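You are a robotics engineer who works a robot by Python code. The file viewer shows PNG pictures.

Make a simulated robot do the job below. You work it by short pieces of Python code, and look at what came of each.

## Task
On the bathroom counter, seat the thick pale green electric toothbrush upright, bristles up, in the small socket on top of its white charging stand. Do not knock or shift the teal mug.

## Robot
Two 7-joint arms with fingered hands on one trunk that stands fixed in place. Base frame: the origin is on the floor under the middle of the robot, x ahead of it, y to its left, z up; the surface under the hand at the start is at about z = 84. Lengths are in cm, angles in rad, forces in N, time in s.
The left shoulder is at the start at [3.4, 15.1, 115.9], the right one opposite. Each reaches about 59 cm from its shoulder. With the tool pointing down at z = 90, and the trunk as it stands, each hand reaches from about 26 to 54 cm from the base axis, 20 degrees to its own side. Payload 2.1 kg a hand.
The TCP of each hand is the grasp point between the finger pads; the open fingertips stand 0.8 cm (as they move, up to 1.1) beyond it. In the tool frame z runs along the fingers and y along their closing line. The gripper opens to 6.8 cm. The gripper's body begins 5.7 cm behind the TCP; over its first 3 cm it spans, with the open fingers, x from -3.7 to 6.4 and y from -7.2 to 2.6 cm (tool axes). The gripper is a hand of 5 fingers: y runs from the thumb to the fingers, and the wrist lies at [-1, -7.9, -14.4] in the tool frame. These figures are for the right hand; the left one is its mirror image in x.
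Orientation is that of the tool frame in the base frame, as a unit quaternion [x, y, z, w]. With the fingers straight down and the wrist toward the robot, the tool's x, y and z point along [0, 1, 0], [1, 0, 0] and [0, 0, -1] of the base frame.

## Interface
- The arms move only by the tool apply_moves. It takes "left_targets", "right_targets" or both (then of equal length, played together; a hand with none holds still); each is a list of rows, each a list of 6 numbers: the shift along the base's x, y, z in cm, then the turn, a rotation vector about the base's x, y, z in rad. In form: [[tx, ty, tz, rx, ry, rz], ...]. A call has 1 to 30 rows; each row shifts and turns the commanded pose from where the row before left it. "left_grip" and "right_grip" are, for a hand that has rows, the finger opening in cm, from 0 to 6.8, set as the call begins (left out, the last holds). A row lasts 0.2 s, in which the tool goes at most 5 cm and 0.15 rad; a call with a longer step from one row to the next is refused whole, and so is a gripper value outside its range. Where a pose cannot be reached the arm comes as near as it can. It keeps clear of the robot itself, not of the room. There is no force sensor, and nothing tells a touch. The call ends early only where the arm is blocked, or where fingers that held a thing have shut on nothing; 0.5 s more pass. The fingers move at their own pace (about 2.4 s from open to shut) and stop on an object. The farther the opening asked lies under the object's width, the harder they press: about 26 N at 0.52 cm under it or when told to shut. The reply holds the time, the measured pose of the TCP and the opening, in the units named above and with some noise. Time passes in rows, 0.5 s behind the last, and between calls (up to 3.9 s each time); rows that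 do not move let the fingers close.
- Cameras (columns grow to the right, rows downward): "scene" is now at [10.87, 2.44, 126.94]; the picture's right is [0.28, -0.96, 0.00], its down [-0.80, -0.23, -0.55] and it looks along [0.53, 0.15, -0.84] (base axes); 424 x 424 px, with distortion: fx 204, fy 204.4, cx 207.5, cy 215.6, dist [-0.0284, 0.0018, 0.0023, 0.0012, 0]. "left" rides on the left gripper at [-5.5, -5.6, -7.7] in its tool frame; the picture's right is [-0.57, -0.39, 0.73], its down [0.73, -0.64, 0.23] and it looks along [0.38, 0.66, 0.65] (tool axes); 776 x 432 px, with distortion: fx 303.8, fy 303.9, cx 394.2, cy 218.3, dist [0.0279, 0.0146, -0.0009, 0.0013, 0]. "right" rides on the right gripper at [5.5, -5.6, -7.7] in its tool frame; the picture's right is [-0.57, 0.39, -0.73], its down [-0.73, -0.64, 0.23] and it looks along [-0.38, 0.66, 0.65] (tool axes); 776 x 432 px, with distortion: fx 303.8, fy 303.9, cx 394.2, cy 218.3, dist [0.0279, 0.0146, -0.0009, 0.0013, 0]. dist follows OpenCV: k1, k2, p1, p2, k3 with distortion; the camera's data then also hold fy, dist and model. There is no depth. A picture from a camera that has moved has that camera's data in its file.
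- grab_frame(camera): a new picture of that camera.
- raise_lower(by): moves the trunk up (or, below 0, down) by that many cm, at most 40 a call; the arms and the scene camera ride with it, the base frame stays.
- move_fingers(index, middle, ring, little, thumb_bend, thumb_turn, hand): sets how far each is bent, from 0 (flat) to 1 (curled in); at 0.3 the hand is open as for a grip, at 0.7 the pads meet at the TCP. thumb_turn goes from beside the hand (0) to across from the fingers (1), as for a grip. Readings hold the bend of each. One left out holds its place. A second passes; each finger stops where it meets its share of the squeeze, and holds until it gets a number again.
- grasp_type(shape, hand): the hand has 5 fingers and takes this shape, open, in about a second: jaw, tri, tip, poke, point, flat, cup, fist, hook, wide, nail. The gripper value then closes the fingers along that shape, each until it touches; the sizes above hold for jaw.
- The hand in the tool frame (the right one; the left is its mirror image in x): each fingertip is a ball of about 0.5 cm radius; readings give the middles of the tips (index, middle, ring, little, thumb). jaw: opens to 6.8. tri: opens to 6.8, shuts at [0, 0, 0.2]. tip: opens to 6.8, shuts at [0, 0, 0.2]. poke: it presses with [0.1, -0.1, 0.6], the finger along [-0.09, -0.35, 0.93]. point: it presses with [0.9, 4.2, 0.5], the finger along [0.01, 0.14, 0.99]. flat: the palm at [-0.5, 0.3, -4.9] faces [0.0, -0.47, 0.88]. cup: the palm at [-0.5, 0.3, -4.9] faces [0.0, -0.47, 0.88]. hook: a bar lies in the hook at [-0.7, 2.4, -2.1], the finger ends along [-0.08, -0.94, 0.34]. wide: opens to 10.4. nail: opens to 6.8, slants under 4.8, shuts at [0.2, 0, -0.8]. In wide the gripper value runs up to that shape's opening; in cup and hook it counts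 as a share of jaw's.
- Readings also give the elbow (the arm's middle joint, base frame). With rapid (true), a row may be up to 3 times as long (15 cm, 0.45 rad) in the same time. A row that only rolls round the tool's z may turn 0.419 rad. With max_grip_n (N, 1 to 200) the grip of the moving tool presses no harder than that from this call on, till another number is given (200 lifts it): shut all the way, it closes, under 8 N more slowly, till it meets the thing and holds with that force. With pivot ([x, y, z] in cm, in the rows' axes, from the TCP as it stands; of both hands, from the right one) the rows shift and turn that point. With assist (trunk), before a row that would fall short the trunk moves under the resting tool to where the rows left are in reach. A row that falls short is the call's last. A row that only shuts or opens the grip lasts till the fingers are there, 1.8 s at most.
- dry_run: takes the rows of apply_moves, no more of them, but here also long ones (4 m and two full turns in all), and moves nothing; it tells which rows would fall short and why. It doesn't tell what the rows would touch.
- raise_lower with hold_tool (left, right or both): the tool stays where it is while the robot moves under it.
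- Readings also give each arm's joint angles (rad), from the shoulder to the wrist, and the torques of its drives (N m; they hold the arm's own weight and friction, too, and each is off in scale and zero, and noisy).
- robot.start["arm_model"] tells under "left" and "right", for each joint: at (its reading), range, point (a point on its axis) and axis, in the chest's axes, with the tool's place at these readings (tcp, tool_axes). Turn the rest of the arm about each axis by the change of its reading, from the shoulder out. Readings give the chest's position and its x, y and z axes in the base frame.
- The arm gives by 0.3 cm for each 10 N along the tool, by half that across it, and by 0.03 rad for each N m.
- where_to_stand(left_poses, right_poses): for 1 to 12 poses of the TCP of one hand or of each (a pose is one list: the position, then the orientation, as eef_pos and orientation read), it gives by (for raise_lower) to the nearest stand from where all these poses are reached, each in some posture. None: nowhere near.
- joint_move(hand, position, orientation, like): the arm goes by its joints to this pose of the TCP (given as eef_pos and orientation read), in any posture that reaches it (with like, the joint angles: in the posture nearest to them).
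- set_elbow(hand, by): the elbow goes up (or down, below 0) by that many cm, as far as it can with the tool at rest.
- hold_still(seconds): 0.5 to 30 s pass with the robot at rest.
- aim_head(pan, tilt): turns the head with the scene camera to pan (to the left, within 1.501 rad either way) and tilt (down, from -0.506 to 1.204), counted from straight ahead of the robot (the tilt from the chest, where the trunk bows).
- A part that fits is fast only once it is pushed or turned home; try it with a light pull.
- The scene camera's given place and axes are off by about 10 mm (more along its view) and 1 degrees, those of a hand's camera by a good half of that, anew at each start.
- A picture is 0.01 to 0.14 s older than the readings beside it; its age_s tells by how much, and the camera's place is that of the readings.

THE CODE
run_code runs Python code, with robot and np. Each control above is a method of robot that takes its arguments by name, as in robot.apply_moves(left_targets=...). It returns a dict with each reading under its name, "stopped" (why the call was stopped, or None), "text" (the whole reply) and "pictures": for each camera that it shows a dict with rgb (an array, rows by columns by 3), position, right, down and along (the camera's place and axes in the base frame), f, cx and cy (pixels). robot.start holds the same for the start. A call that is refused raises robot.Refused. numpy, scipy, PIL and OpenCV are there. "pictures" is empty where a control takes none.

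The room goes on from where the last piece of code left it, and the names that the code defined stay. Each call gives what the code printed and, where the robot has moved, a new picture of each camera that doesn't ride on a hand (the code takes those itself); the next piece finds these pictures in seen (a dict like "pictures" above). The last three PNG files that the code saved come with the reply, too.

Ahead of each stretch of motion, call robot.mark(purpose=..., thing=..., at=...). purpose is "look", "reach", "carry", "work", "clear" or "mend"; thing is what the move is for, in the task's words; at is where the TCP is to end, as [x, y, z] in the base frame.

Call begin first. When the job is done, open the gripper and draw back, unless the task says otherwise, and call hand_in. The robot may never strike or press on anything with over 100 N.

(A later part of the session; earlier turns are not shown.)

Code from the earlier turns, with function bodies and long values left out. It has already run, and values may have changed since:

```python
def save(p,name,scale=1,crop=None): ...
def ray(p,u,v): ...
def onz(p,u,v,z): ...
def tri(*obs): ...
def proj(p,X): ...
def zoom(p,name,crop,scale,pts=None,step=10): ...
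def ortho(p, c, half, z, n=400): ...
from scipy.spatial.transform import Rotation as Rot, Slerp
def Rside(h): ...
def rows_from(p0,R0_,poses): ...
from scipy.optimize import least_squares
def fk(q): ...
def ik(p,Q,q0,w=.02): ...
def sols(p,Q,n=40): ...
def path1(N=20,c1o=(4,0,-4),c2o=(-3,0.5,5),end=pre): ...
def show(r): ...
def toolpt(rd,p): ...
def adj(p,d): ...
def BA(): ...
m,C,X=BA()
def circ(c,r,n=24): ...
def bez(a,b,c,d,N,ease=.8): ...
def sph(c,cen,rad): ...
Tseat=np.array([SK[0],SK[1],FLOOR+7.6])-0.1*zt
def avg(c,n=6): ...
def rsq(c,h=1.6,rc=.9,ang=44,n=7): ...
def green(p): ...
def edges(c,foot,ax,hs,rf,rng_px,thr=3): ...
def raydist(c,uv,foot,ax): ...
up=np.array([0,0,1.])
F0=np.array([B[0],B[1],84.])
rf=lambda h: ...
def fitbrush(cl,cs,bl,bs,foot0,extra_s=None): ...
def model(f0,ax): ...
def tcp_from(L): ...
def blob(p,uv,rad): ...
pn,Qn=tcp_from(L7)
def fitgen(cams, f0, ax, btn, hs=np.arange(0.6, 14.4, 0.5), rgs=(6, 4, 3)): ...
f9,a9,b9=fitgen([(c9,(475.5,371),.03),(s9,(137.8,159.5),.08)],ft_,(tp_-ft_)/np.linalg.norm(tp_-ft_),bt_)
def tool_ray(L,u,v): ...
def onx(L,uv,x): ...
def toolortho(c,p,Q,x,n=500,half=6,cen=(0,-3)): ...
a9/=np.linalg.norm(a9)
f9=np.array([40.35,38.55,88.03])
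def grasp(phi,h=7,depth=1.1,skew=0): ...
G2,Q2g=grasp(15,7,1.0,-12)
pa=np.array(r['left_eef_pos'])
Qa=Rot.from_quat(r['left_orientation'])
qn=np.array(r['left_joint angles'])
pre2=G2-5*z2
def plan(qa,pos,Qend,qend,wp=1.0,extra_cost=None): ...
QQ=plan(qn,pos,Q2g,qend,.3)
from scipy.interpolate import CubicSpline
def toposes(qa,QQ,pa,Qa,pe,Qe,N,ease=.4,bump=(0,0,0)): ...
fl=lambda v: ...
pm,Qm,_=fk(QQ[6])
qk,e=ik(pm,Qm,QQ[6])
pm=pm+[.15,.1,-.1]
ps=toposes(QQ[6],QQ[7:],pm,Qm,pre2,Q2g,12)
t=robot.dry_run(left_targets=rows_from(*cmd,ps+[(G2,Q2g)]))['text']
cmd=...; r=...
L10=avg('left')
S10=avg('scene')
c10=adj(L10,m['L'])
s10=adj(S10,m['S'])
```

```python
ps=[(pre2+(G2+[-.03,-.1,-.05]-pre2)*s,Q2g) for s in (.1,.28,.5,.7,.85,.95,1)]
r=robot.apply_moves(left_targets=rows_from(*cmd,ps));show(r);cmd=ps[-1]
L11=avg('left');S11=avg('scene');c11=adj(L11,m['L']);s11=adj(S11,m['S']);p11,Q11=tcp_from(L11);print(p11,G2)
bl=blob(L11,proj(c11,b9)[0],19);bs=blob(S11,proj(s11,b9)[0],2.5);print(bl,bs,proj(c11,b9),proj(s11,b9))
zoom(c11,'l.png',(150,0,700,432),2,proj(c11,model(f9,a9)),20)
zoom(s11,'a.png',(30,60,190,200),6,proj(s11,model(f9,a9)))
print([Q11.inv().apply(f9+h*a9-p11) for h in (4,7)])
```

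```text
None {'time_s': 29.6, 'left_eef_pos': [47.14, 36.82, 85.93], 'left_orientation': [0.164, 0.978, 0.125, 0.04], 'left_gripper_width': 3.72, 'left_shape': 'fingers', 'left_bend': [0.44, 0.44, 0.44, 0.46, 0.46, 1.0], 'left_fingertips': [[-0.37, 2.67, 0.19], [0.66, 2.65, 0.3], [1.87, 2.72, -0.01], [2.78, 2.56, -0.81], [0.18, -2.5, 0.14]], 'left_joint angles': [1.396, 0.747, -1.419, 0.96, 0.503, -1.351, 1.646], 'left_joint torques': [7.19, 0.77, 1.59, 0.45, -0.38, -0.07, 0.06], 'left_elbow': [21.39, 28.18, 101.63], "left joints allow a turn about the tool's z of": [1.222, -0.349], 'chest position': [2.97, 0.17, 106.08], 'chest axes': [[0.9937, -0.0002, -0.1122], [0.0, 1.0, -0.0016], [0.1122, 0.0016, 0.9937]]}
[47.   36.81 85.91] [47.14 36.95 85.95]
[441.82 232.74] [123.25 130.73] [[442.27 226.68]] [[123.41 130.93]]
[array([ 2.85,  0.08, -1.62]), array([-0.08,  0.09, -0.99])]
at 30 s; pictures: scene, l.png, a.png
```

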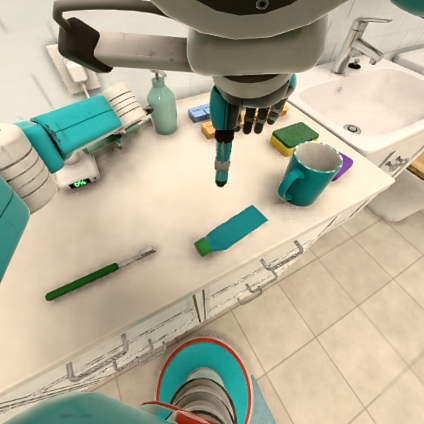

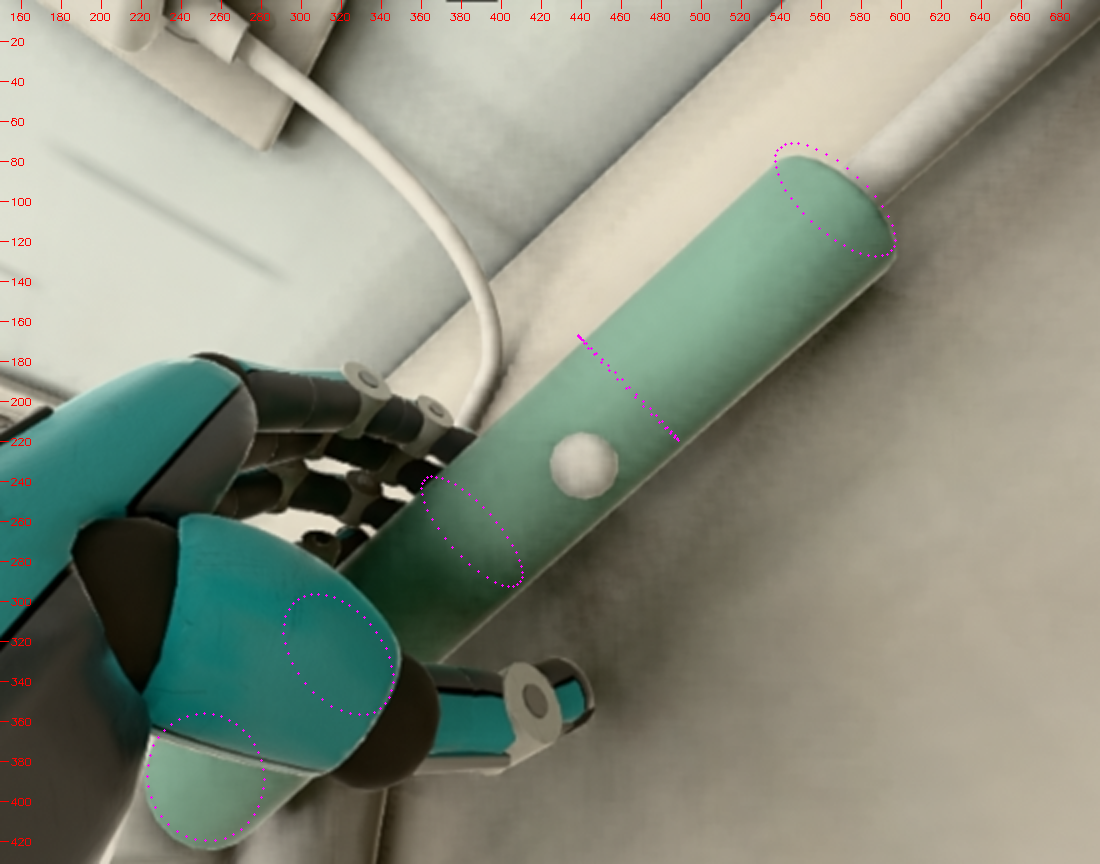

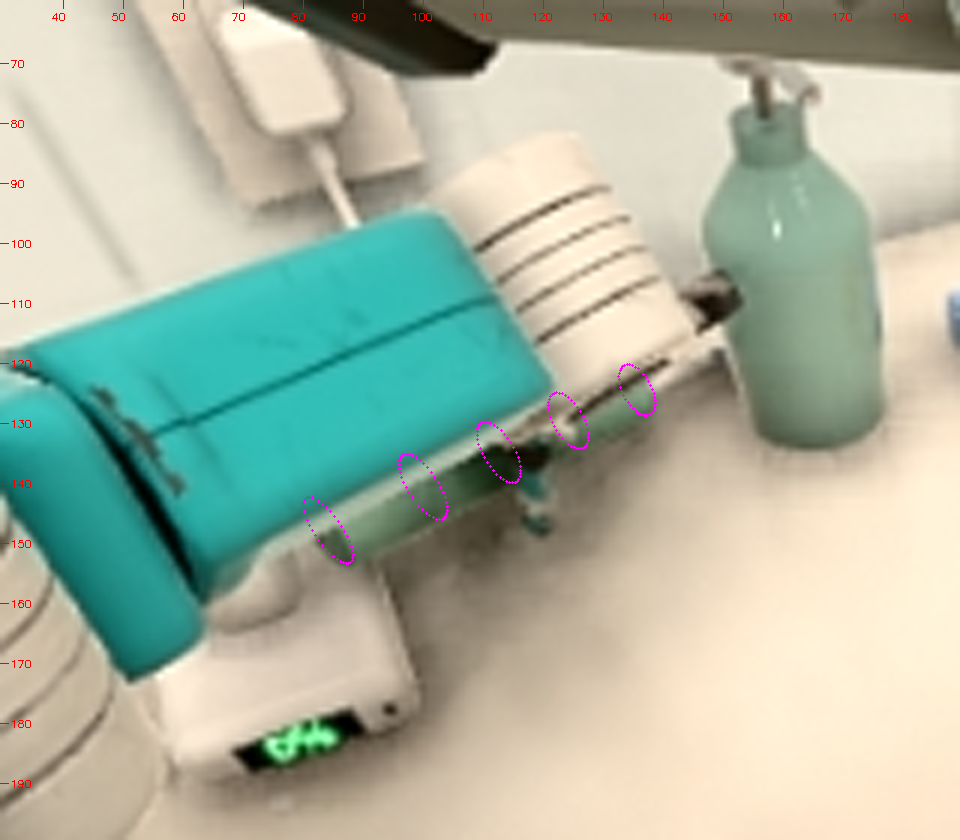

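```python
r=robot.apply_moves(left_targets=[[0]*6],max_grip_n=13)
r=robot.move_fingers(index=.72,middle=.70,ring=.61,little=.58,thumb_bend=.72,hand='left');show(r)
L12=avg('left');c12=adj(L12,m['L']);p12,Q12=tcp_from(L12);print(p12)
zoom(c12,'l.png',(150,0,700,432),2,proj(c12,model(f9,a9)),20)
print(robot.dry_run(left_targets=[[0]*6])['text'])
```

```text
None {'time_s': 31.2, 'left_eef_pos': [47.15, 36.82, 85.9], 'left_orientation': [0.164, 0.978, 0.125, 0.04], 'left_gripper_width': 0.88, 'left_shape': 'fingers', 'left_bend': [0.53, 0.6, 0.62, 0.43, 0.71, 1.0], 'left_fingertips': [[-0.47, 1.81, 0.3], [0.7, 1.07, 0.36], [1.83, 1.23, 0.0], [3.17, 2.83, -0.84], [-0.05, -0.6, 0.2]], 'left_joint angles': [1.396, 0.749, -1.419, 0.962, 0.503, -1.351, 1.648], 'left_joint torques': [7.22, 0.8, 1.66, 0.22, -0.56, 0.0, 0.05], 'left_elbow': [21.39, 28.18, 101.63], 'chest position': [2.99, 0.18, 106.08], 'chest axes': [[0.9937, -0.0002, -0.1123], [0.0, 1.0, -0.0017], [0.1123, 0.0017, 0.9937]]}
[47.01 36.81 85.88]
every row is in reach
left fingertips at the last pose, as now bent (base frame): [[48.2, 38.4, 86.0], [46.8, 38.2, 85.7], [45.8, 38.5, 86.1], [45.0, 40.2, 87.2], [47.0, 36.3, 85.5]]
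at 31 s; pictures: scene, l.png
```

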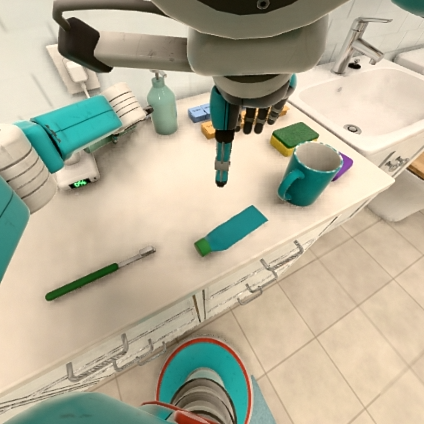

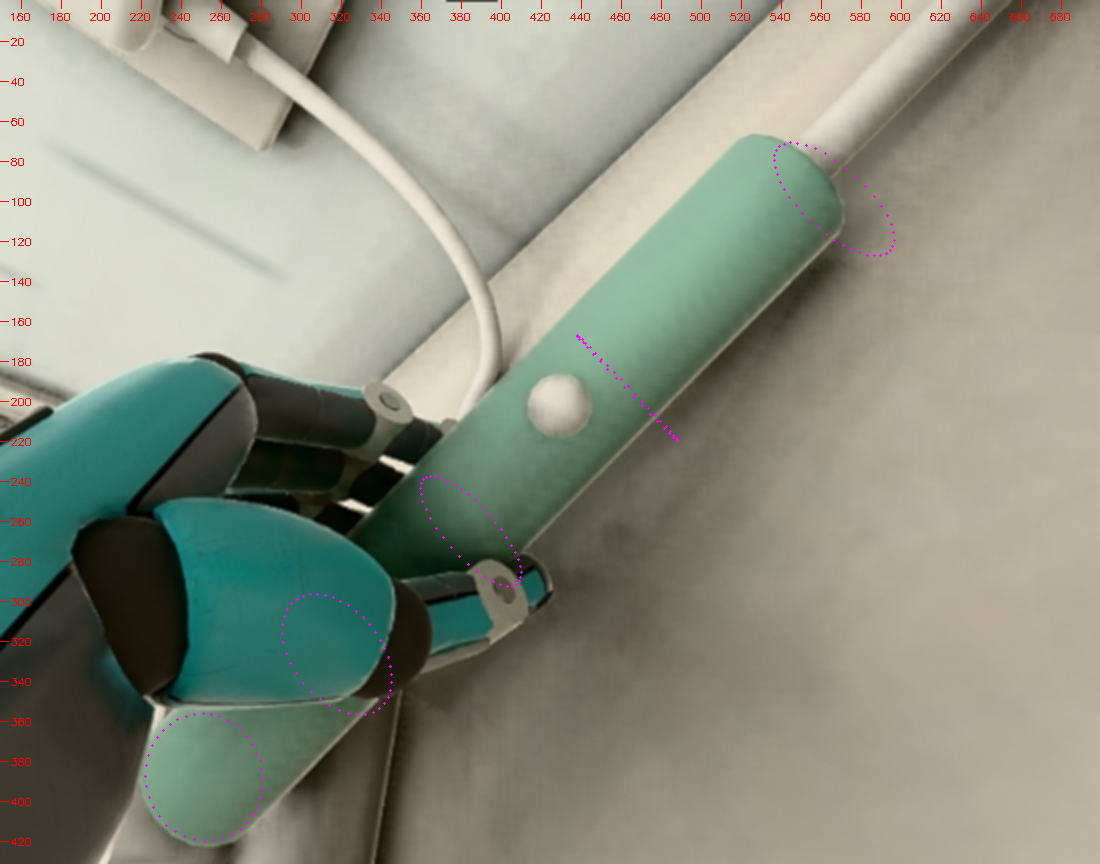

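```python
r=robot.move_fingers(index=.74,middle=.72,ring=.64,little=.58,thumb_bend=.77,hand='left');show(r)
L13=avg('left');c13=adj(L13,m['L']);p13,Q13=tcp_from(L13);print(p13)
zoom(c13,'l.png',(150,0,700,432),2,proj(c13,model(f9,a9)),20)
```

```text
None {'time_s': 32.5, 'left_eef_pos': [47.15, 36.83, 85.9], 'left_orientation': [0.164, 0.978, 0.125, 0.04], 'left_gripper_width': 0.61, 'left_shape': 'fingers', 'left_bend': [0.56, 0.66, 0.64, 0.43, 0.71, 1.0], 'left_fingertips': [[-0.43, 1.68, 0.33], [0.83, 0.77, 0.33], [1.76, 1.01, 0.03], [3.17, 2.83, -0.84], [0.1, -0.46, 0.08]], 'left_joint angles': [1.396, 0.749, -1.419, 0.962, 0.503, -1.351, 1.648], 'left_joint torques': [7.28, 0.49, 1.69, 0.33, -0.55, -0.04, 0.01], 'left_elbow': [21.39, 28.18, 101.63], 'chest position': [2.99, 0.19, 106.08], 'chest axes': [[0.9937, -0.0002, -0.1124], [0.0, 1.0, -0.0018], [0.1124, 0.0018, 0.9937]]}
[47.01 36.82 85.87]
at 32 s; pictures: scene, l.png
```

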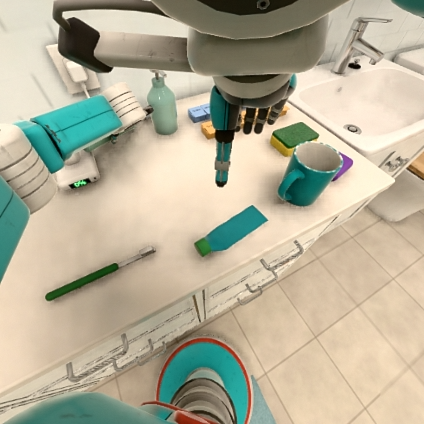

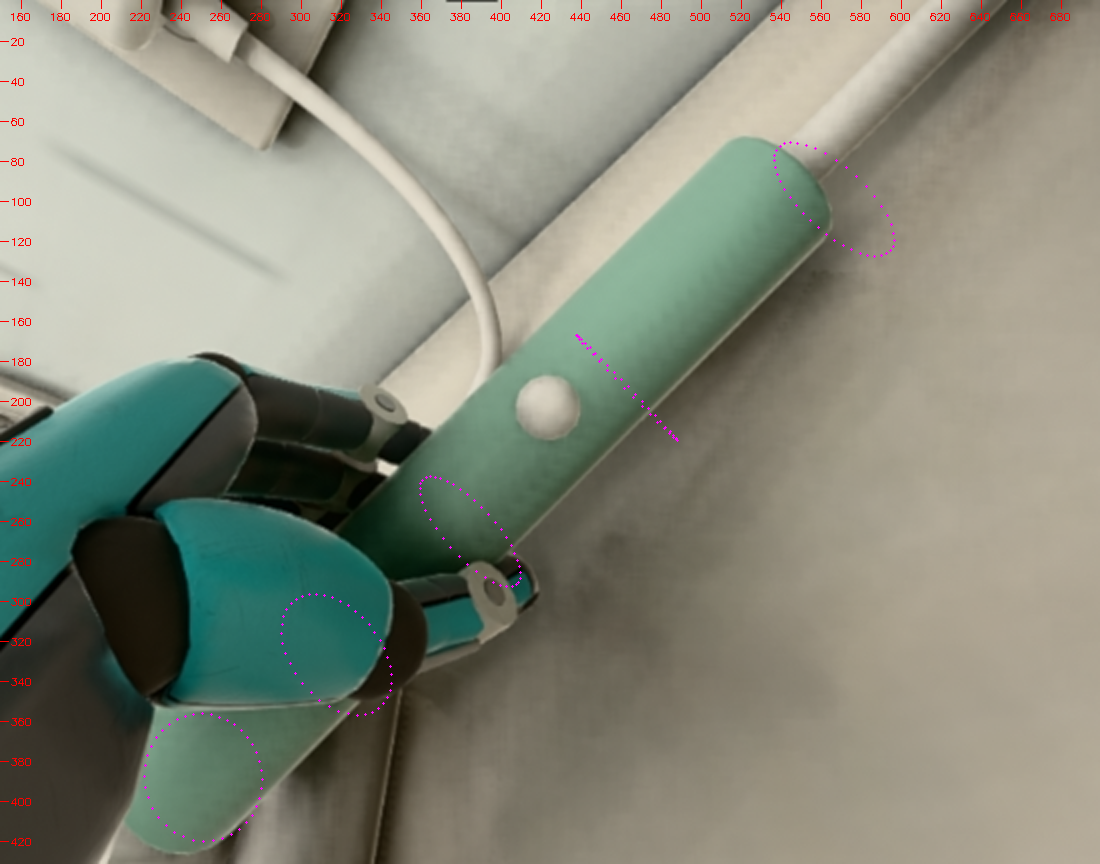

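```python
robot.mark(purpose='mend',thing='pale green electric toothbrush',at=fl(Tseat))
d=np.array([-.6,-.2,4.3])
ps=[(cmd[0]+d*s,cmd[1]) for s in (.07,.2,.4,.62,.8,.93,1)]
r=robot.apply_moves(left_targets=rows_from(*cmd,ps));show(r);cmd=ps[-1]
L14=avg('left');S14=avg('scene');c14=adj(L14,m['L']);s14=adj(S14,m['S']);p14,Q14=tcp_from(L14);print(p14)
zoom(c14,'l.png',(150,0,700,432),2,proj(c14,model(f9+d,a9)),20)
zoom(s14,'a.png',(30,60,190,200),6,proj(s14,model(f9+d,a9)))
```

```text
None {'time_s': 34.4, 'left_eef_pos': [46.45, 36.66, 90.2], 'left_orientation': [0.164, 0.978, 0.125, 0.04], 'left_gripper_width': 0.5, 'left_shape': 'fingers', 'left_bend': [0.53, 0.67, 0.64, 0.43, 0.73, 1.0], 'left_fingertips': [[-0.41, 1.84, 0.34], [0.81, 0.7, 0.32], [1.76, 1.01, 0.03], [3.17, 2.83, -0.84], [0.01, -0.17, 0.1]], 'left_joint angles': [1.51, 0.833, -1.449, 1.127, 0.56, -1.477, 1.614], 'left_joint torques': [6.69, 0.51, 2.05, 0.46, -0.62, -0.04, 0.11], 'left_elbow': [20.91, 29.51, 103.78], "left joints allow a turn about the tool's z of": [1.92, -0.524], 'chest position': [2.92, 0.16, 106.2], 'chest axes': [[0.9937, -0.0002, -0.112], [0.0, 1.0, -0.0018], [0.112, 0.0018, 0.9937]]}
[46.33 36.77 90.22]
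at 34 s; pictures: scene, l.png, a.png
```

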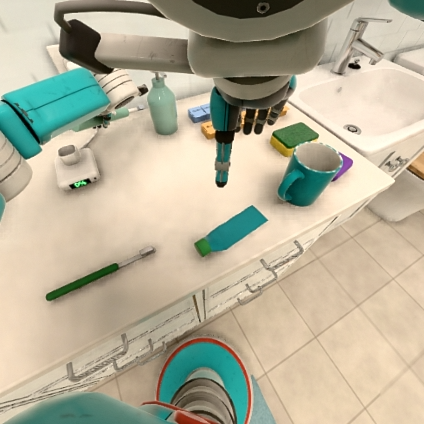

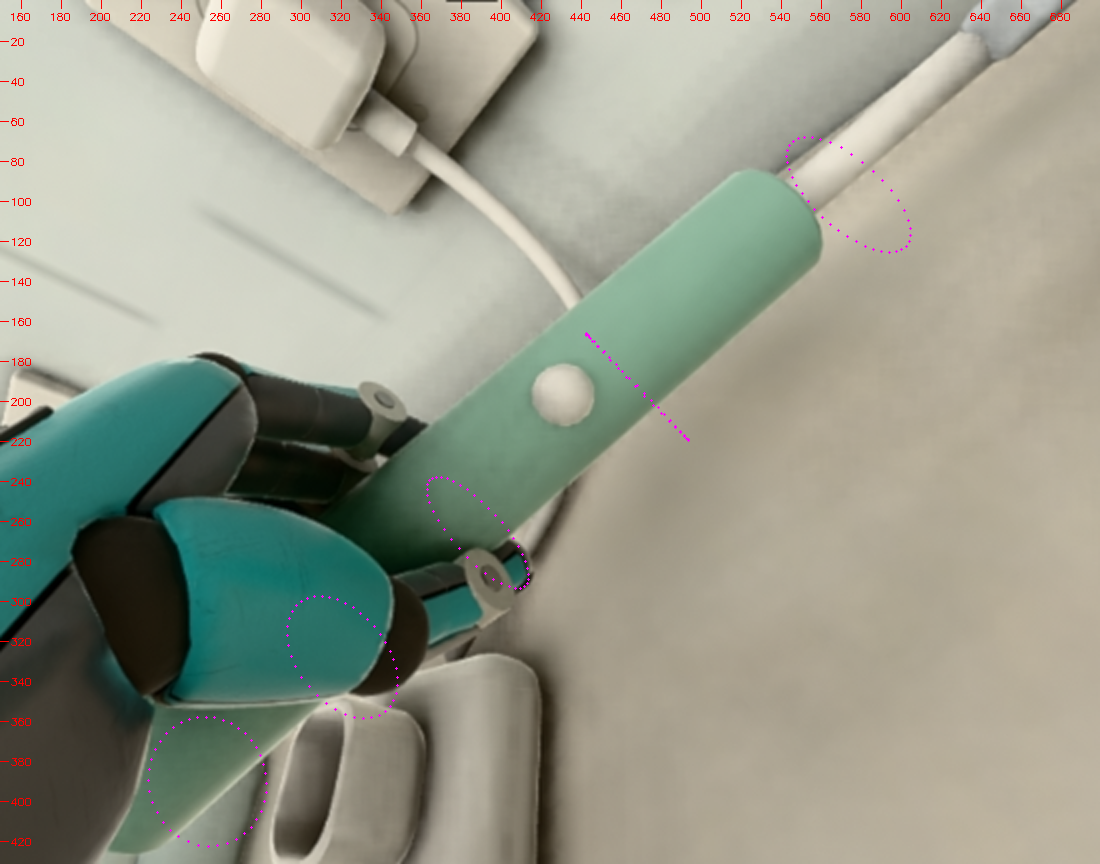

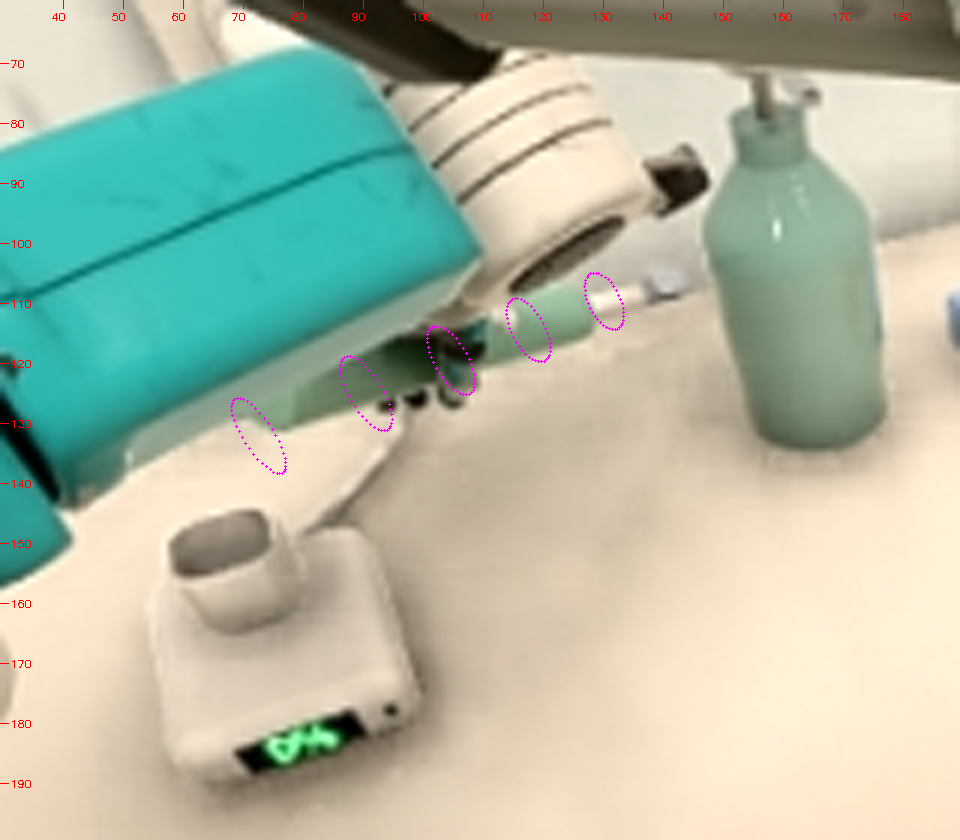

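```python
# bristle block centre, from the standing brush
hd,e=tri((C['L1'],498.5,124.5),(C['L2'],722,128),(C['L0'],418.5,129.7),(C['S0'],138,143));print(hd-F0,e)
HH=hd[2]-84;HR=np.linalg.norm(hd[:2]-F0[:2])
def fit2(cams,f0,ax,btn,rgs=(10,6,3)):
    # cams: (cam, sigma, hs, {'btn':uv,'head':uv,'top':uv})
    x=np.r_[f0,ax,btn]
    def un(x):
        f0,ax,bt=x[:3],x[3:6]/np.linalg.norm(x[3:6]),x[6:9];h=(bt-f0)@ax;bd=bt-f0-h*ax;n=np.linalg.norm(bd)
        return f0,ax,bt,h,n,{'btn':bt,'head':f0+HH*ax+HR*bd/n,'top':f0+14.8*ax}
    for rg in (0,)+tuple(rgs):
        f0,ax=un(x)[:2]
        E=[edges(c,f0,ax,hs,rf,rg if c['f']>250 else 2.5) if rg else [] for c,_,hs,_ in cams]
        xp=x.copy()
        def f(x):
            f0,ax,bt,h,n,K=un(x);o=[(np.linalg.norm(x[3:6])-1)*10,(h-9.92)/.03,(n-1.16)/.03]+list((x-xp)*.05)
            for (c,sg_,hs,F),Ec in zip(cams,E):
                o+=[(raydist(c,uv,f0,ax)-rf(h))/sg_ for h,sg,uv in Ec]
                for k,uv in F.items(): o+=list((proj(c,K[k])[0]-uv)/((1.5 if k=='btn' else 4) if c['f']>250 else .7))
            return np.array(o)
        s=least_squares(f,x,loss='cauchy' if rg else 'linear',f_scale=1.5);x=s.x
    f0,ax,bt,h,n,K=un(x)
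    print([len(e) for e in E],'med',np.median(abs(s.fun)).round(2),'foot',f0,'ax',ax.round(3).tolist(),[{k:(proj(c,K[k])[0]-uv).round(1).tolist() for k,uv in F.items()} for c,_,_,F in cams])
    return f0,ax,bt
f14,a14,b14=fit2([(c14,.03,np.r_[.5,1,1.5,2,2.5,np.arange(7.5,14.4,.5)],{'btn':(431,196.5),'top':(537,108)}),(s14,.08,np.arange(11,14.4,.5),{'head':(140.3,106.5)})],f9+d,a9,b9+d)
ft14=Q14.inv().apply(f14-p14);at14=Q14.inv().apply(a14);bt14=Q14.inv().apply(b14-p14);print(ft14,at14,bt14,[ft14+h*at14 for h in (3,5,7)])
zoom(c14,'l.png',(150,0,700,432),2,proj(c14,model(f14,a14)),20)
zoom(s14,'a.png',(30,60,190,200),6,proj(s14,model(f14,a14)))
```

```text
[-0.49 -0.5  20.19] [0.04, 0.07, 0.08, 0.08]
[30, 12] med 0.16 foot [40.08 37.66 93.97] ax [0.939, -0.089, -0.333] [{'btn': [0.3, -0.3], 'top': [-1.0, 2.0]}, {'head': [-0.6, 0.5]}]
[ 6.04 -0.16 -4.18] [-0.9   0.12  0.42] [-3.37  0.4  -0.88] [array([ 3.33,  0.21, -2.94]), array([ 1.53,  0.46, -2.11]), array([-0.27,  0.71, -1.28])]
at 34 s; pictures: l.png, a.png
```

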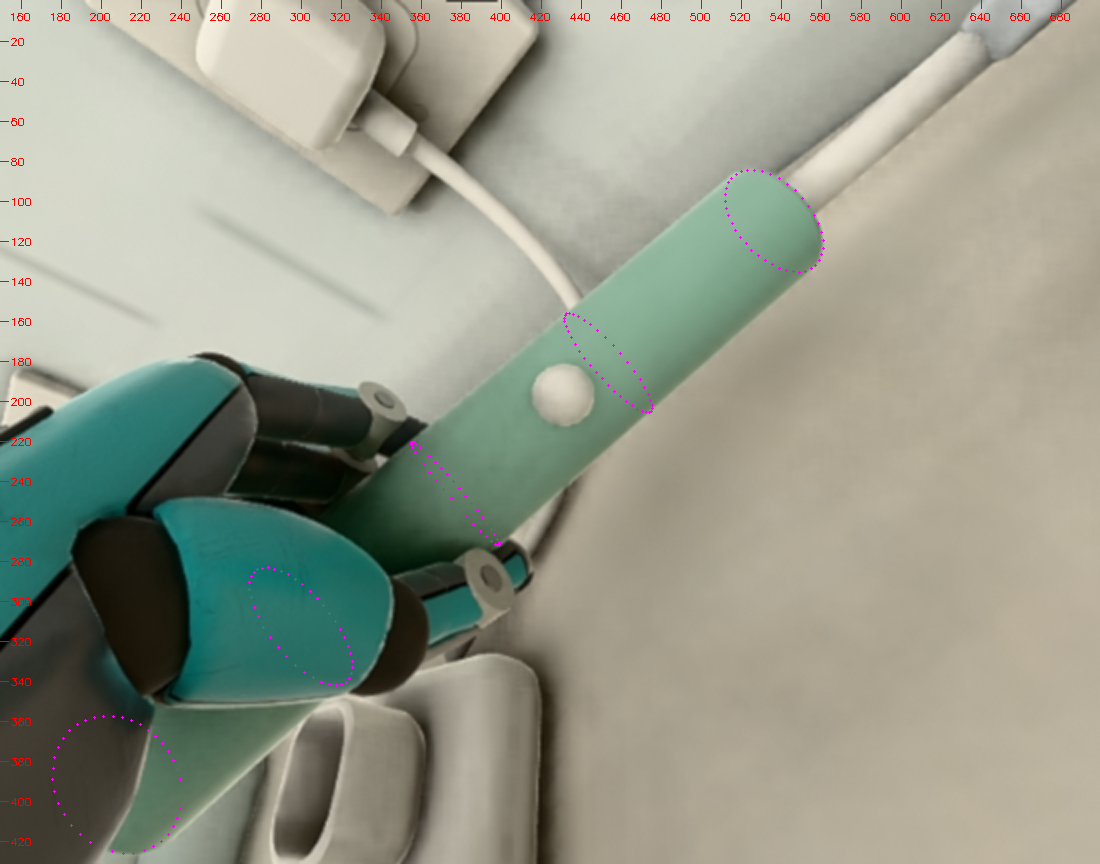

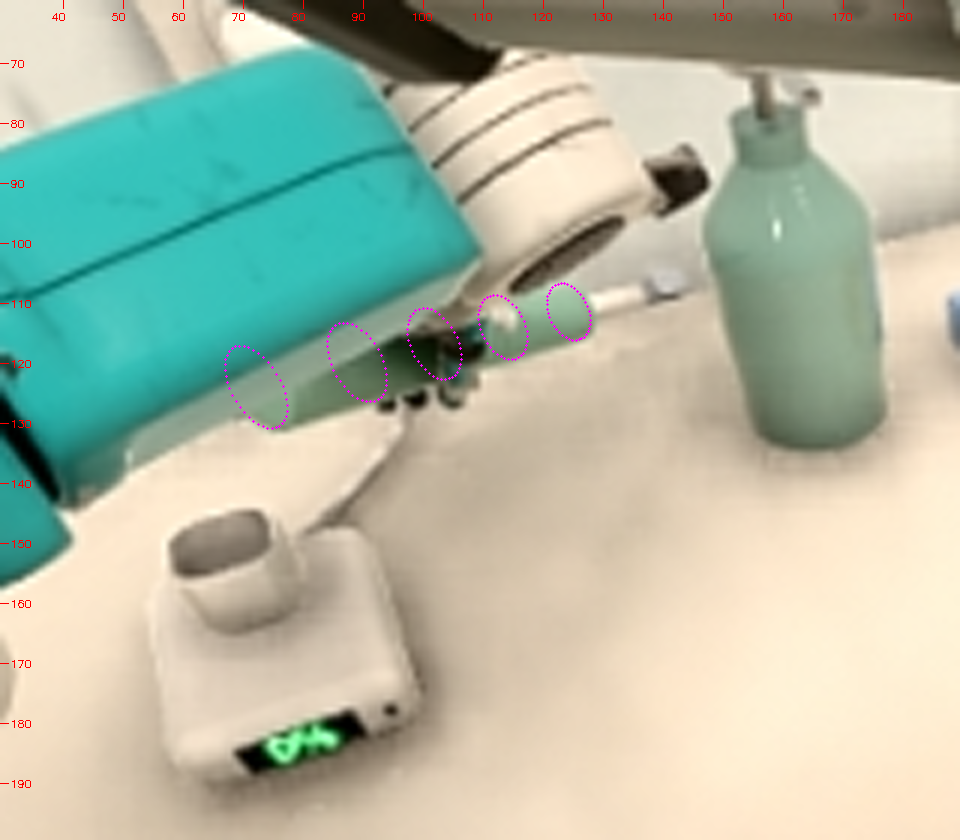

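```python
piv=ft14+4.7*at14
def frame_for(ax_t,ax_w,roll):
    # tool rotation that puts ax_t on ax_w with tool z rolled 'roll' deg to the left of down
    zt_=np.array([0,0,1.]);zt_-=ax_t*(zt_@ax_t);zt_/=np.linalg.norm(zt_)
    y0=np.cross(up,ax_w);y0/=np.linalg.norm(y0);z0=np.cross(-ax_w,y0);zw=np.cos(np.radians(roll))*z0+np.sin(np.radians(roll))*y0
    return Rot.from_matrix(np.stack([ax_w,zw,np.cross(ax_w,zw)],1)@np.stack([ax_t,zt_,np.cross(ax_t,zt_)],1).T)
hdg,pit=np.radians(-10),np.radians(-17.5)
aw=np.array([np.cos(hdg)*np.cos(pit),np.sin(hdg)*np.cos(pit),np.sin(pit)])
QA=frame_for(at14,aw,7)
pivw=np.array([35,25.5,84.4+.6-(21.2-4.7)*aw[2]]);pA=pivw-QA.apply(piv)
QB=QA*Rot.from_euler('y',27,degrees=True);pB=pivw-[0,0,.6]-QB.apply(piv);print(pA,pB,QB.inv().apply(aw))
N=14;sl3=Slerp([0,1],Rot.concatenate([cmd[1],QA]));ss=[.3*t+.7*(3*t*t-2*t**3) for t in np.arange(1,N+1)/N]
ps=[(p,sl3(min(s,1))) for p,s in zip(bez(cmd[0],cmd[0]+[-7,-1,2],pA+[-.5,6,4],pA,N,.7),ss)]
print(robot.dry_run(left_targets=rows_from(*cmd,ps+[(pB,QB)]))['text'])
q=np.array(r['left_joint angles'])
for p,Q in ps+[(pB,QB)]:
    q,e=ik(p,Q,q);pts_=fk(q)[2];hd=p+Q.apply(ft14+21.3*at14)
    print(p,'head',hd,round(np.linalg.norm(hd[:2]-X['pump'][:2]),1),'little',p+Q.apply([3.2,2.8,-.8]),q,'elb',pts_[3],'wr',pts_[5])
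```

```text
[36.85 24.67 87.89] [35.81 25.14 86.6 ] [-0.99  0.12 -0.04]
every row is in reach
left fingertips at the last pose, as now bent (base frame): [[36.7, 26.8, 86.4], [35.2, 26.1, 86.7], [34.5, 26.5, 87.3], [34.2, 28.4, 88.8], [35.7, 25.0, 86.5]]
[45.85 36.55 90.38] head [59.6  35.54 87.04] 8.3 little [43.6  39.99 91.73] [ 1.51  0.84 -1.45  1.14  0.57 -1.48  1.61] elb [ 20.73  29.7  103.48] wr [ 40.74  26.38 102.26]
[44.87 36.33 90.64] head [58.61 35.28 87.32] 7.8 little [42.63 39.79 91.96] [ 1.51  0.9  -1.44  1.24  0.58 -1.52  1.64] elb [ 19.9   30.59 103.6 ] wr [ 39.72  26.26 102.58]
[43.67 35.96 90.93] head [57.41 34.85 87.63] 7.2 little [41.43 39.44 92.21] [ 1.51  0.96 -1.43  1.36  0.59 -1.57  1.67] elb [ 18.94  31.51 103.74] wr [ 38.49  26.01 102.95]
[42.37 35.41 91.18] head [56.12 34.22 87.91] 6.7 little [40.14 38.9  92.43] [ 1.5   1.02 -1.43  1.48  0.6  -1.62  1.7 ] elb [ 17.98  32.32 103.87] wr [ 37.15  25.61 103.31]
[41.08 34.65 91.35] head [54.83 33.38 88.12] 6.2 little [38.86 38.17 92.55] [ 1.5   1.06 -1.42  1.6   0.62 -1.67  1.74] elb [ 17.12  32.97 103.98] wr [ 35.81  25.01 103.59]
[39.89 33.68 91.4 ] head [53.64 32.32 88.21] 5.8 little [37.68 37.22 92.55] [ 1.49  1.1  -1.42  1.7   0.64 -1.71  1.78] elb [ 16.46  33.43 104.03] wr [ 34.57  24.22 103.76]
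[38.86 32.53 91.3 ] head [52.61 31.08 88.14] 5.6 little [36.67 36.1  92.4 ] [ 1.48  1.12 -1.41  1.79  0.65 -1.76  1.83] elb [ 16.05  33.69 104.  ] wr [ 33.49  23.26 103.77]
[38.05 31.25 91.02] head [51.79 29.71 87.91] 5.7 little [35.86 34.83 92.07] [ 1.47  1.13 -1.41  1.87  0.67 -1.8   1.89] elb [ 15.93  33.75 103.89] wr [ 32.62  22.16 103.61]
[37.45 29.88 90.59] head [51.2  28.26 87.52] 5.9 little [35.27 33.49 91.59] [ 1.45  1.12 -1.41  1.92  0.68 -1.83  1.94] elb [ 16.08  33.63 103.68] wr [ 31.97  20.98 103.29]
[37.07 28.52 90.04] head [50.81 26.81 87.01] 6.3 little [34.9  32.14 91.  ] [ 1.44  1.1  -1.41  1.96  0.68 -1.86  2.  ] elb [ 16.44  33.36 103.38] wr [ 31.54  19.79 102.84]
[36.87 27.24 89.42] head [50.61 25.46 86.43] 6.8 little [34.71 30.87 90.33] [ 1.42  1.07 -1.42  1.98  0.68 -1.88  2.04] elb [ 16.91  32.99 103.03] wr [ 31.3   18.66 102.3 ]
[36.8  26.11 88.8 ] head [50.54 24.27 85.84] 7.3 little [34.65 29.76 89.67] [ 1.4   1.03 -1.42  1.99  0.68 -1.9   2.08] elb [ 17.41  32.57 102.66] wr [ 31.2   17.67 101.75]
[36.81 25.23 88.26] head [50.56 23.35 85.32] 7.8 little [34.67 28.89 89.11] [ 1.39  1.   -1.43  1.99  0.68 -1.9   2.11] elb [ 17.84  32.17 102.33] wr [ 31.19  16.88 101.27]
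[36.85 24.67 87.89] head [50.59 22.75 84.97] 8.1 little [34.71 28.33 88.72] [ 1.38  0.98 -1.43  1.99  0.67 -1.91  2.13] elb [ 18.13  31.89 102.11] wr [ 31.21  16.38 100.93]
[35.81 25.14 86.6 ] head [47.02 24.96 77.93] 10.4 little [34.13 28.44 88.85] [ 1.61  0.75 -1.77  1.62  0.99 -2.01  1.95] elb [ 22.14  28.08 104.26] wr [36.49 14.61 99.22]
at 34 s; pictures: scene
```

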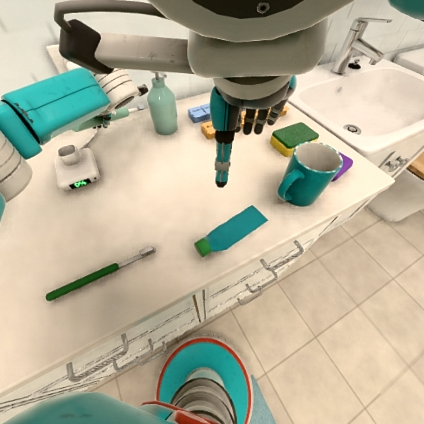

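```python
hdg=np.radians(-32)
aw=np.array([np.cos(hdg)*np.cos(pit),np.sin(hdg)*np.cos(pit),np.sin(pit)])
QA=frame_for(at14,aw,5)
pivw=np.array([37,27.5,84.4+.6-(21.2-4.7)*aw[2]]);pA=pivw-QA.apply(piv)
QB=QA*Rot.from_euler('y',27,degrees=True);pB=pivw-[0,0,.6]-QB.apply(piv);print(pA,pB,QB.inv().apply(aw))
N=14;sl3=Slerp([0,1],Rot.concatenate([cmd[1],QA]));ss=[(.3*t+.7*(3*t*t-2*t**3))**2 for t in np.arange(1,N+1)/N]
ps=[(p,sl3(min(s,1))) for p,s in zip(bez(cmd[0],cmd[0]+[-8.5,-.5,2],pA+[-1.8,6,4],pA,N,.7),ss)]
print(robot.dry_run(left_targets=rows_from(*cmd,ps+[(pB,QB)]))['text'])
q=np.array(r['left_joint angles'])
for p,Q in ps+[(pB,QB)]:
    q,e=ik(p,Q,q);pts_=fk(q)[2];hd=p+Q.apply(ft14+21.3*at14)
    print(p,'head',hd,round(np.linalg.norm(hd[:2]-X['pump'][:2]),1),'little',p+Q.apply([3.2,2.8,-.8]),q,'elb',pts_[3],'wr',pts_[5])
```

```text
[38.38 25.99 87.91] [37.57 26.8  86.61] [-0.99  0.12 -0.04]
every row is in reach
left fingertips at the last pose, as now bent (base frame): [[39.0, 28.0, 86.3], [37.4, 27.9, 86.7], [36.9, 28.6, 87.3], [37.3, 30.4, 88.7], [37.4, 26.6, 86.5]]
[45.72 36.59 90.38] head [59.46 35.62 87.03] 8.3 little [43.47 40.03 91.74] [ 1.51  0.85 -1.45  1.15  0.56 -1.48  1.62] elb [ 20.63  29.81 103.48] wr [ 40.62  26.38 102.22]
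[44.56 36.46 90.64] head [58.3  35.44 87.29] 7.9 little [42.32 39.9  92.  ] [ 1.51  0.91 -1.45  1.27  0.57 -1.53  1.64] elb [ 19.67  30.82 103.59] wr [ 39.44  26.26 102.49]
[43.2  36.2  90.93] head [56.94 35.09 87.57] 7.5 little [40.98 39.66 92.28] [ 1.5   0.98 -1.44  1.4   0.58 -1.58  1.67] elb [ 18.56  31.83 103.74] wr [ 38.02  26.07 102.8 ]
[41.81 35.78 91.18] head [55.52 34.5  87.82] 7.0 little [39.63 39.27 92.52] [ 1.5   1.05 -1.44  1.53  0.59 -1.62  1.7 ] elb [ 17.44  32.73 103.89] wr [ 36.51  25.77 103.11]
[40.51 35.18 91.36] head [54.19 33.61 88.  ] 6.6 little [38.4  38.72 92.67] [ 1.49  1.1  -1.43  1.64  0.6  -1.65  1.72] elb [ 16.41  33.46 104.04] wr [ 35.04  25.36 103.37]
[39.41 34.37 91.41] head [53.05 32.39 88.05] 6.2 little [37.4  37.99 92.68] [ 1.49  1.15 -1.43  1.75  0.62 -1.68  1.74] elb [ 15.56  33.99 104.14] wr [ 33.7   24.85 103.54]
[38.58 33.38 91.3 ] head [52.13 30.87 87.95] 5.9 little [36.7  37.09 92.52] [ 1.48  1.18 -1.43  1.83  0.63 -1.68  1.76] elb [ 14.94  34.35 104.19] wr [ 32.56  24.25 103.59]
[38.03 32.24 91.03] head [51.45 29.09 87.7 ] 5.8 little [36.32 36.04 92.19] [ 1.47  1.2  -1.43  1.9   0.65 -1.68  1.77] elb [ 14.55  34.55 104.17] wr [ 31.66  23.6  103.49]
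[37.75 31.   90.61] head [50.99 27.13 87.32] 6.1 little [36.23 34.91 91.69] [ 1.46  1.21 -1.43  1.95  0.66 -1.66  1.78] elb [ 14.4   34.62 104.08] wr [ 31.    22.94 103.25]
[37.7  29.73 90.06] head [50.71 25.11 86.83] 6.8 little [36.38 33.73 91.06] [ 1.45  1.21 -1.43  1.98  0.66 -1.64  1.79] elb [ 14.43  34.59 103.93] wr [ 30.58  22.31 102.89]
[37.81 28.51 89.44] head [50.55 23.15 86.28] 7.9 little [36.7  32.59 90.35] [ 1.43  1.2  -1.44  2.    0.66 -1.6   1.79] elb [ 14.58  34.49 103.73] wr [ 30.36  21.75 102.44]
[38.01 27.42 88.82] head [50.47 21.41 85.74] 9.1 little [37.1  31.57 89.65] [ 1.42  1.18 -1.44  2.01  0.66 -1.57  1.79] elb [ 14.8   34.35 103.51] wr [ 30.28  21.28 101.97]
[38.22 26.55 88.28] head [50.44 20.01 85.28] 10.1 little [37.47 30.75 89.04] [ 1.41  1.17 -1.45  2.01  0.66 -1.54  1.78] elb [ 15.02  34.21 103.31] wr [ 30.29  20.93 101.54]
[38.38 25.99 87.91] head [50.43 19.11 84.97] 10.8 little [37.74 30.21 88.63] [ 1.4   1.16 -1.45  2.01  0.66 -1.51  1.78] elb [ 15.17  34.1  103.17] wr [ 30.33  20.71 101.25]
[37.57 26.8  86.61] head [47.8  22.29 77.88] 10.7 little [37.26 30.54 88.76] [ 1.47  0.9  -1.57  1.75  0.7  -1.85  1.55] elb [ 19.73  30.6  102.71] wr [34.59 17.1  99.56]
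at 34 s; pictures: scene
```

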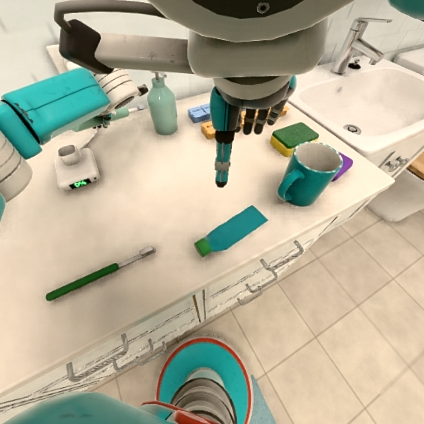

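```python
robot.mark(purpose='mend',thing='pale green electric toothbrush',at=fl(pB))
r=robot.apply_moves(left_targets=rows_from(*cmd,ps));show(r);cmd=ps[-1]
inhand=(ft14,at14,bt14)
def look(crop=(30,60,230,230),sc=5):
    global Ln,Sn,cl,cs,pn,Qn
    Ln=avg('left');Sn=avg('scene');cl=adj(Ln,m['L']);cs=adj(Sn,m['S']);pn,Qn=tcp_from(Ln);print('tcp',pn,'cmd',cmd[0])
    mp=model(pn+Qn.apply(inhand[0]),Qn.apply(inhand[1]))
    zoom(cl,'l.png',(150,0,700,432),2,proj(cl,mp),20)
    zoom(cs,'a.png',crop,sc,proj(cs,mp))
look()
```

```text
None {'time_s': 38.1, 'left_eef_pos': [38.29, 26.1, 87.86], 'left_orientation': [0.355, 0.932, 0.025, 0.069], 'left_gripper_width': 0.49, 'left_shape': 'fingers', 'left_bend': [0.53, 0.67, 0.64, 0.43, 0.73, 1.0], 'left_fingertips': [[-0.41, 1.84, 0.34], [0.81, 0.7, 0.32], [1.76, 1.01, 0.03], [3.17, 2.83, -0.84], [0.01, -0.17, 0.1]], 'left_joint angles': [1.405, 1.173, -1.457, 2.037, 0.658, -1.52, 1.796], 'left_joint torques': [4.73, 0.28, 2.48, 0.17, -0.54, 0.04, 0.01], 'left_elbow': [15.12, 34.45, 103.19], "left joints allow a turn about the tool's z of": [4.014, -1.745], 'chest position': [2.86, 0.18, 106.15], 'chest axes': [[0.9937, -0.0002, -0.1117], [0.0, 1.0, -0.0018], [0.1117, 0.0018, 0.9937]]}
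tcp [38.29 26.08 87.73] cmd [38.38 25.99 87.91]
at 38 s; pictures: scene, l.png, a.png
```

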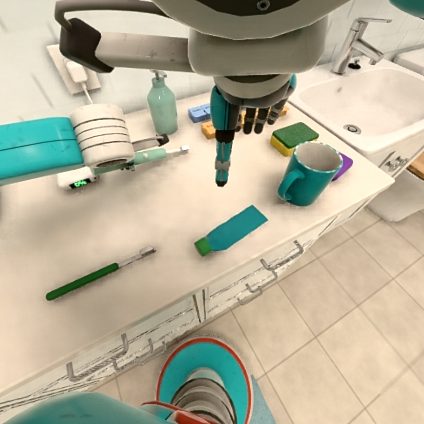

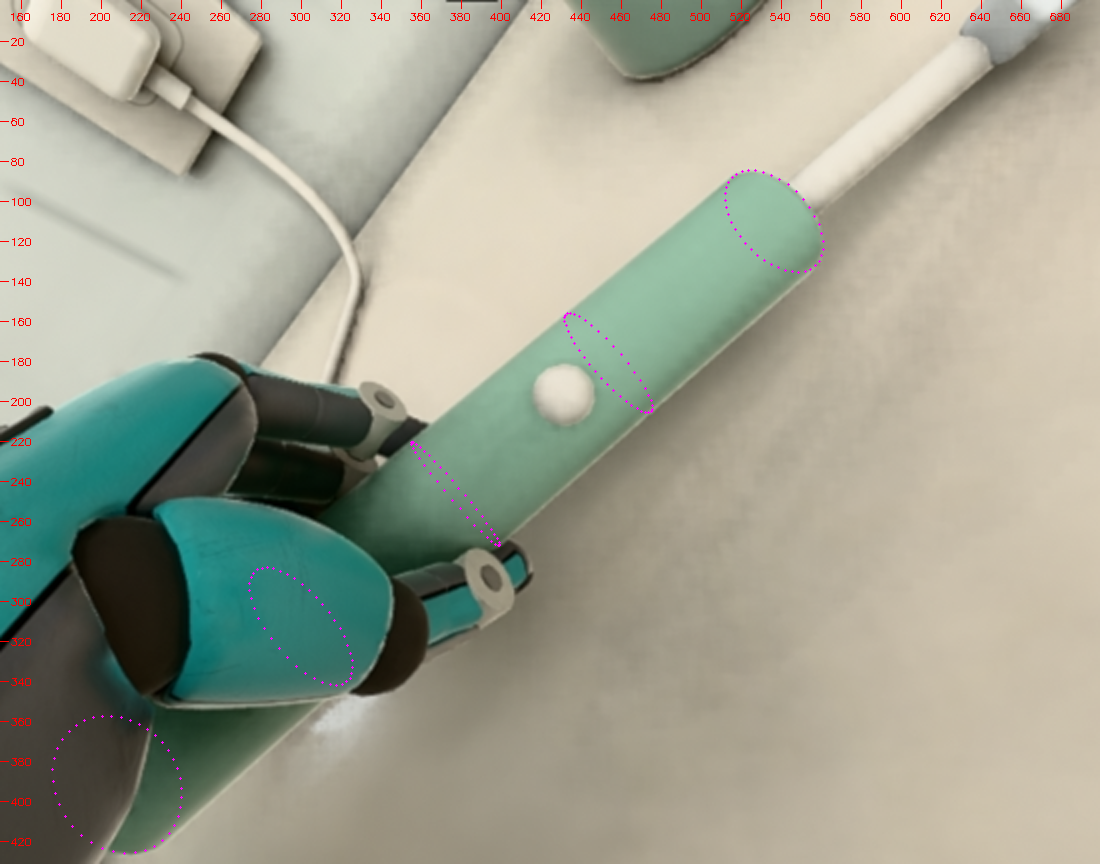

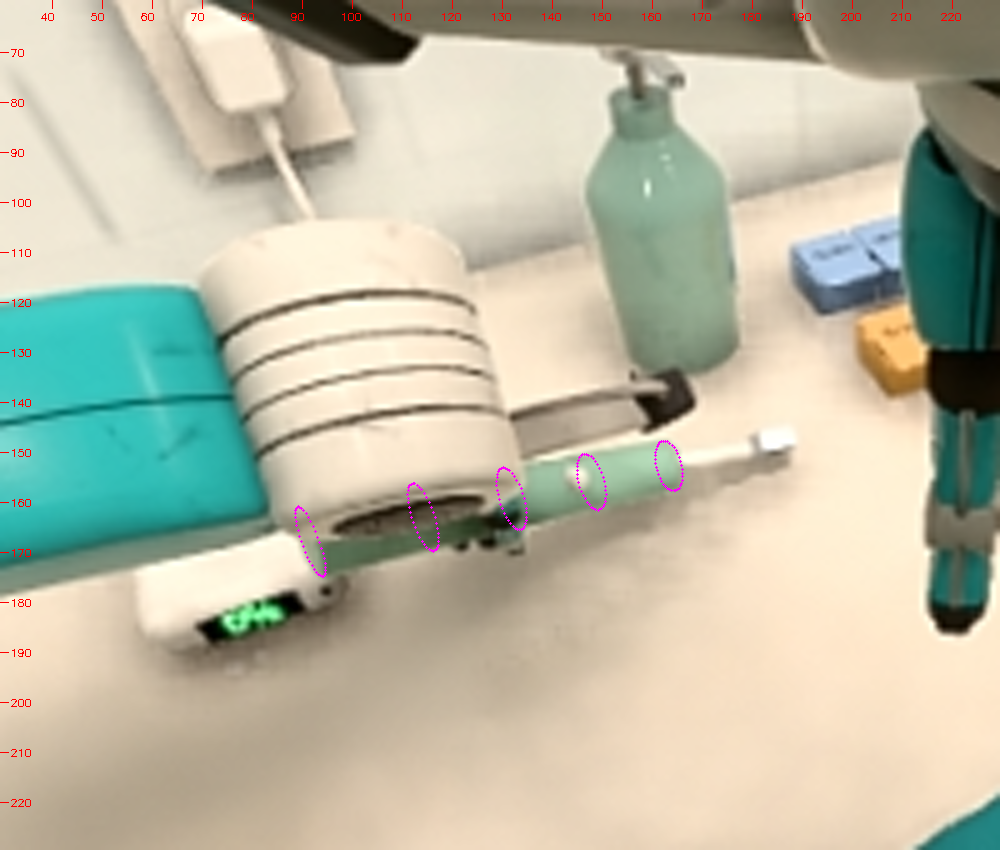

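```python
def swing(ang,dz):
    Q=QA*Rot.from_euler('y',ang,degrees=True);return pivw-[0,0,dz]-Q.apply(piv),Q
ps=[swing(a,dz) for a,dz in zip((.5,1.5,3,5,7,9,11,13,14.5),(.15,.3,.35,.35,.35,.35,.35,.35,.35))]
r=robot.apply_moves(left_targets=rows_from(*cmd,ps));show(r);cmd=ps[-1]
Rr=Rot.from_euler('y',-14.5,degrees=True);inhand=(piv+Rr.apply(ft14-piv),Rr.apply(at14),piv+Rr.apply(bt14-piv))
look()
```

```text
None {'time_s': 40.3, 'left_eef_pos': [37.91, 26.33, 87.04], 'left_orientation': [0.35, 0.933, 0.073, -0.048], 'left_gripper_width': 0.4, 'left_shape': 'fingers', 'left_bend': [0.54, 0.67, 0.63, 0.43, 0.73, 1.0], 'left_fingertips': [[-0.32, 1.72, 0.34], [0.81, 0.7, 0.32], [1.76, 1.01, 0.03], [3.17, 2.83, -0.84], [-0.11, -0.09, 0.05]], 'left_joint angles': [1.438, 1.028, -1.499, 1.915, 0.684, -1.731, 1.669], 'left_joint torques': [5.1, 0.18, 2.21, 0.5, -0.51, -0.11, 0.05], 'left_elbow': [17.71, 32.36, 103.0], "left joints allow a turn about the tool's z of": [2.967, -1.92], 'chest position': [2.88, 0.16, 106.15], 'chest axes': [[0.9937, -0.0002, -0.1118], [0.0, 1.0, -0.0016], [0.1118, 0.0016, 0.9937]]}
tcp [37.98 26.4  87.05] cmd [37.98 26.4  87.12]
at 40 s; pictures: scene, l.png, a.png
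```

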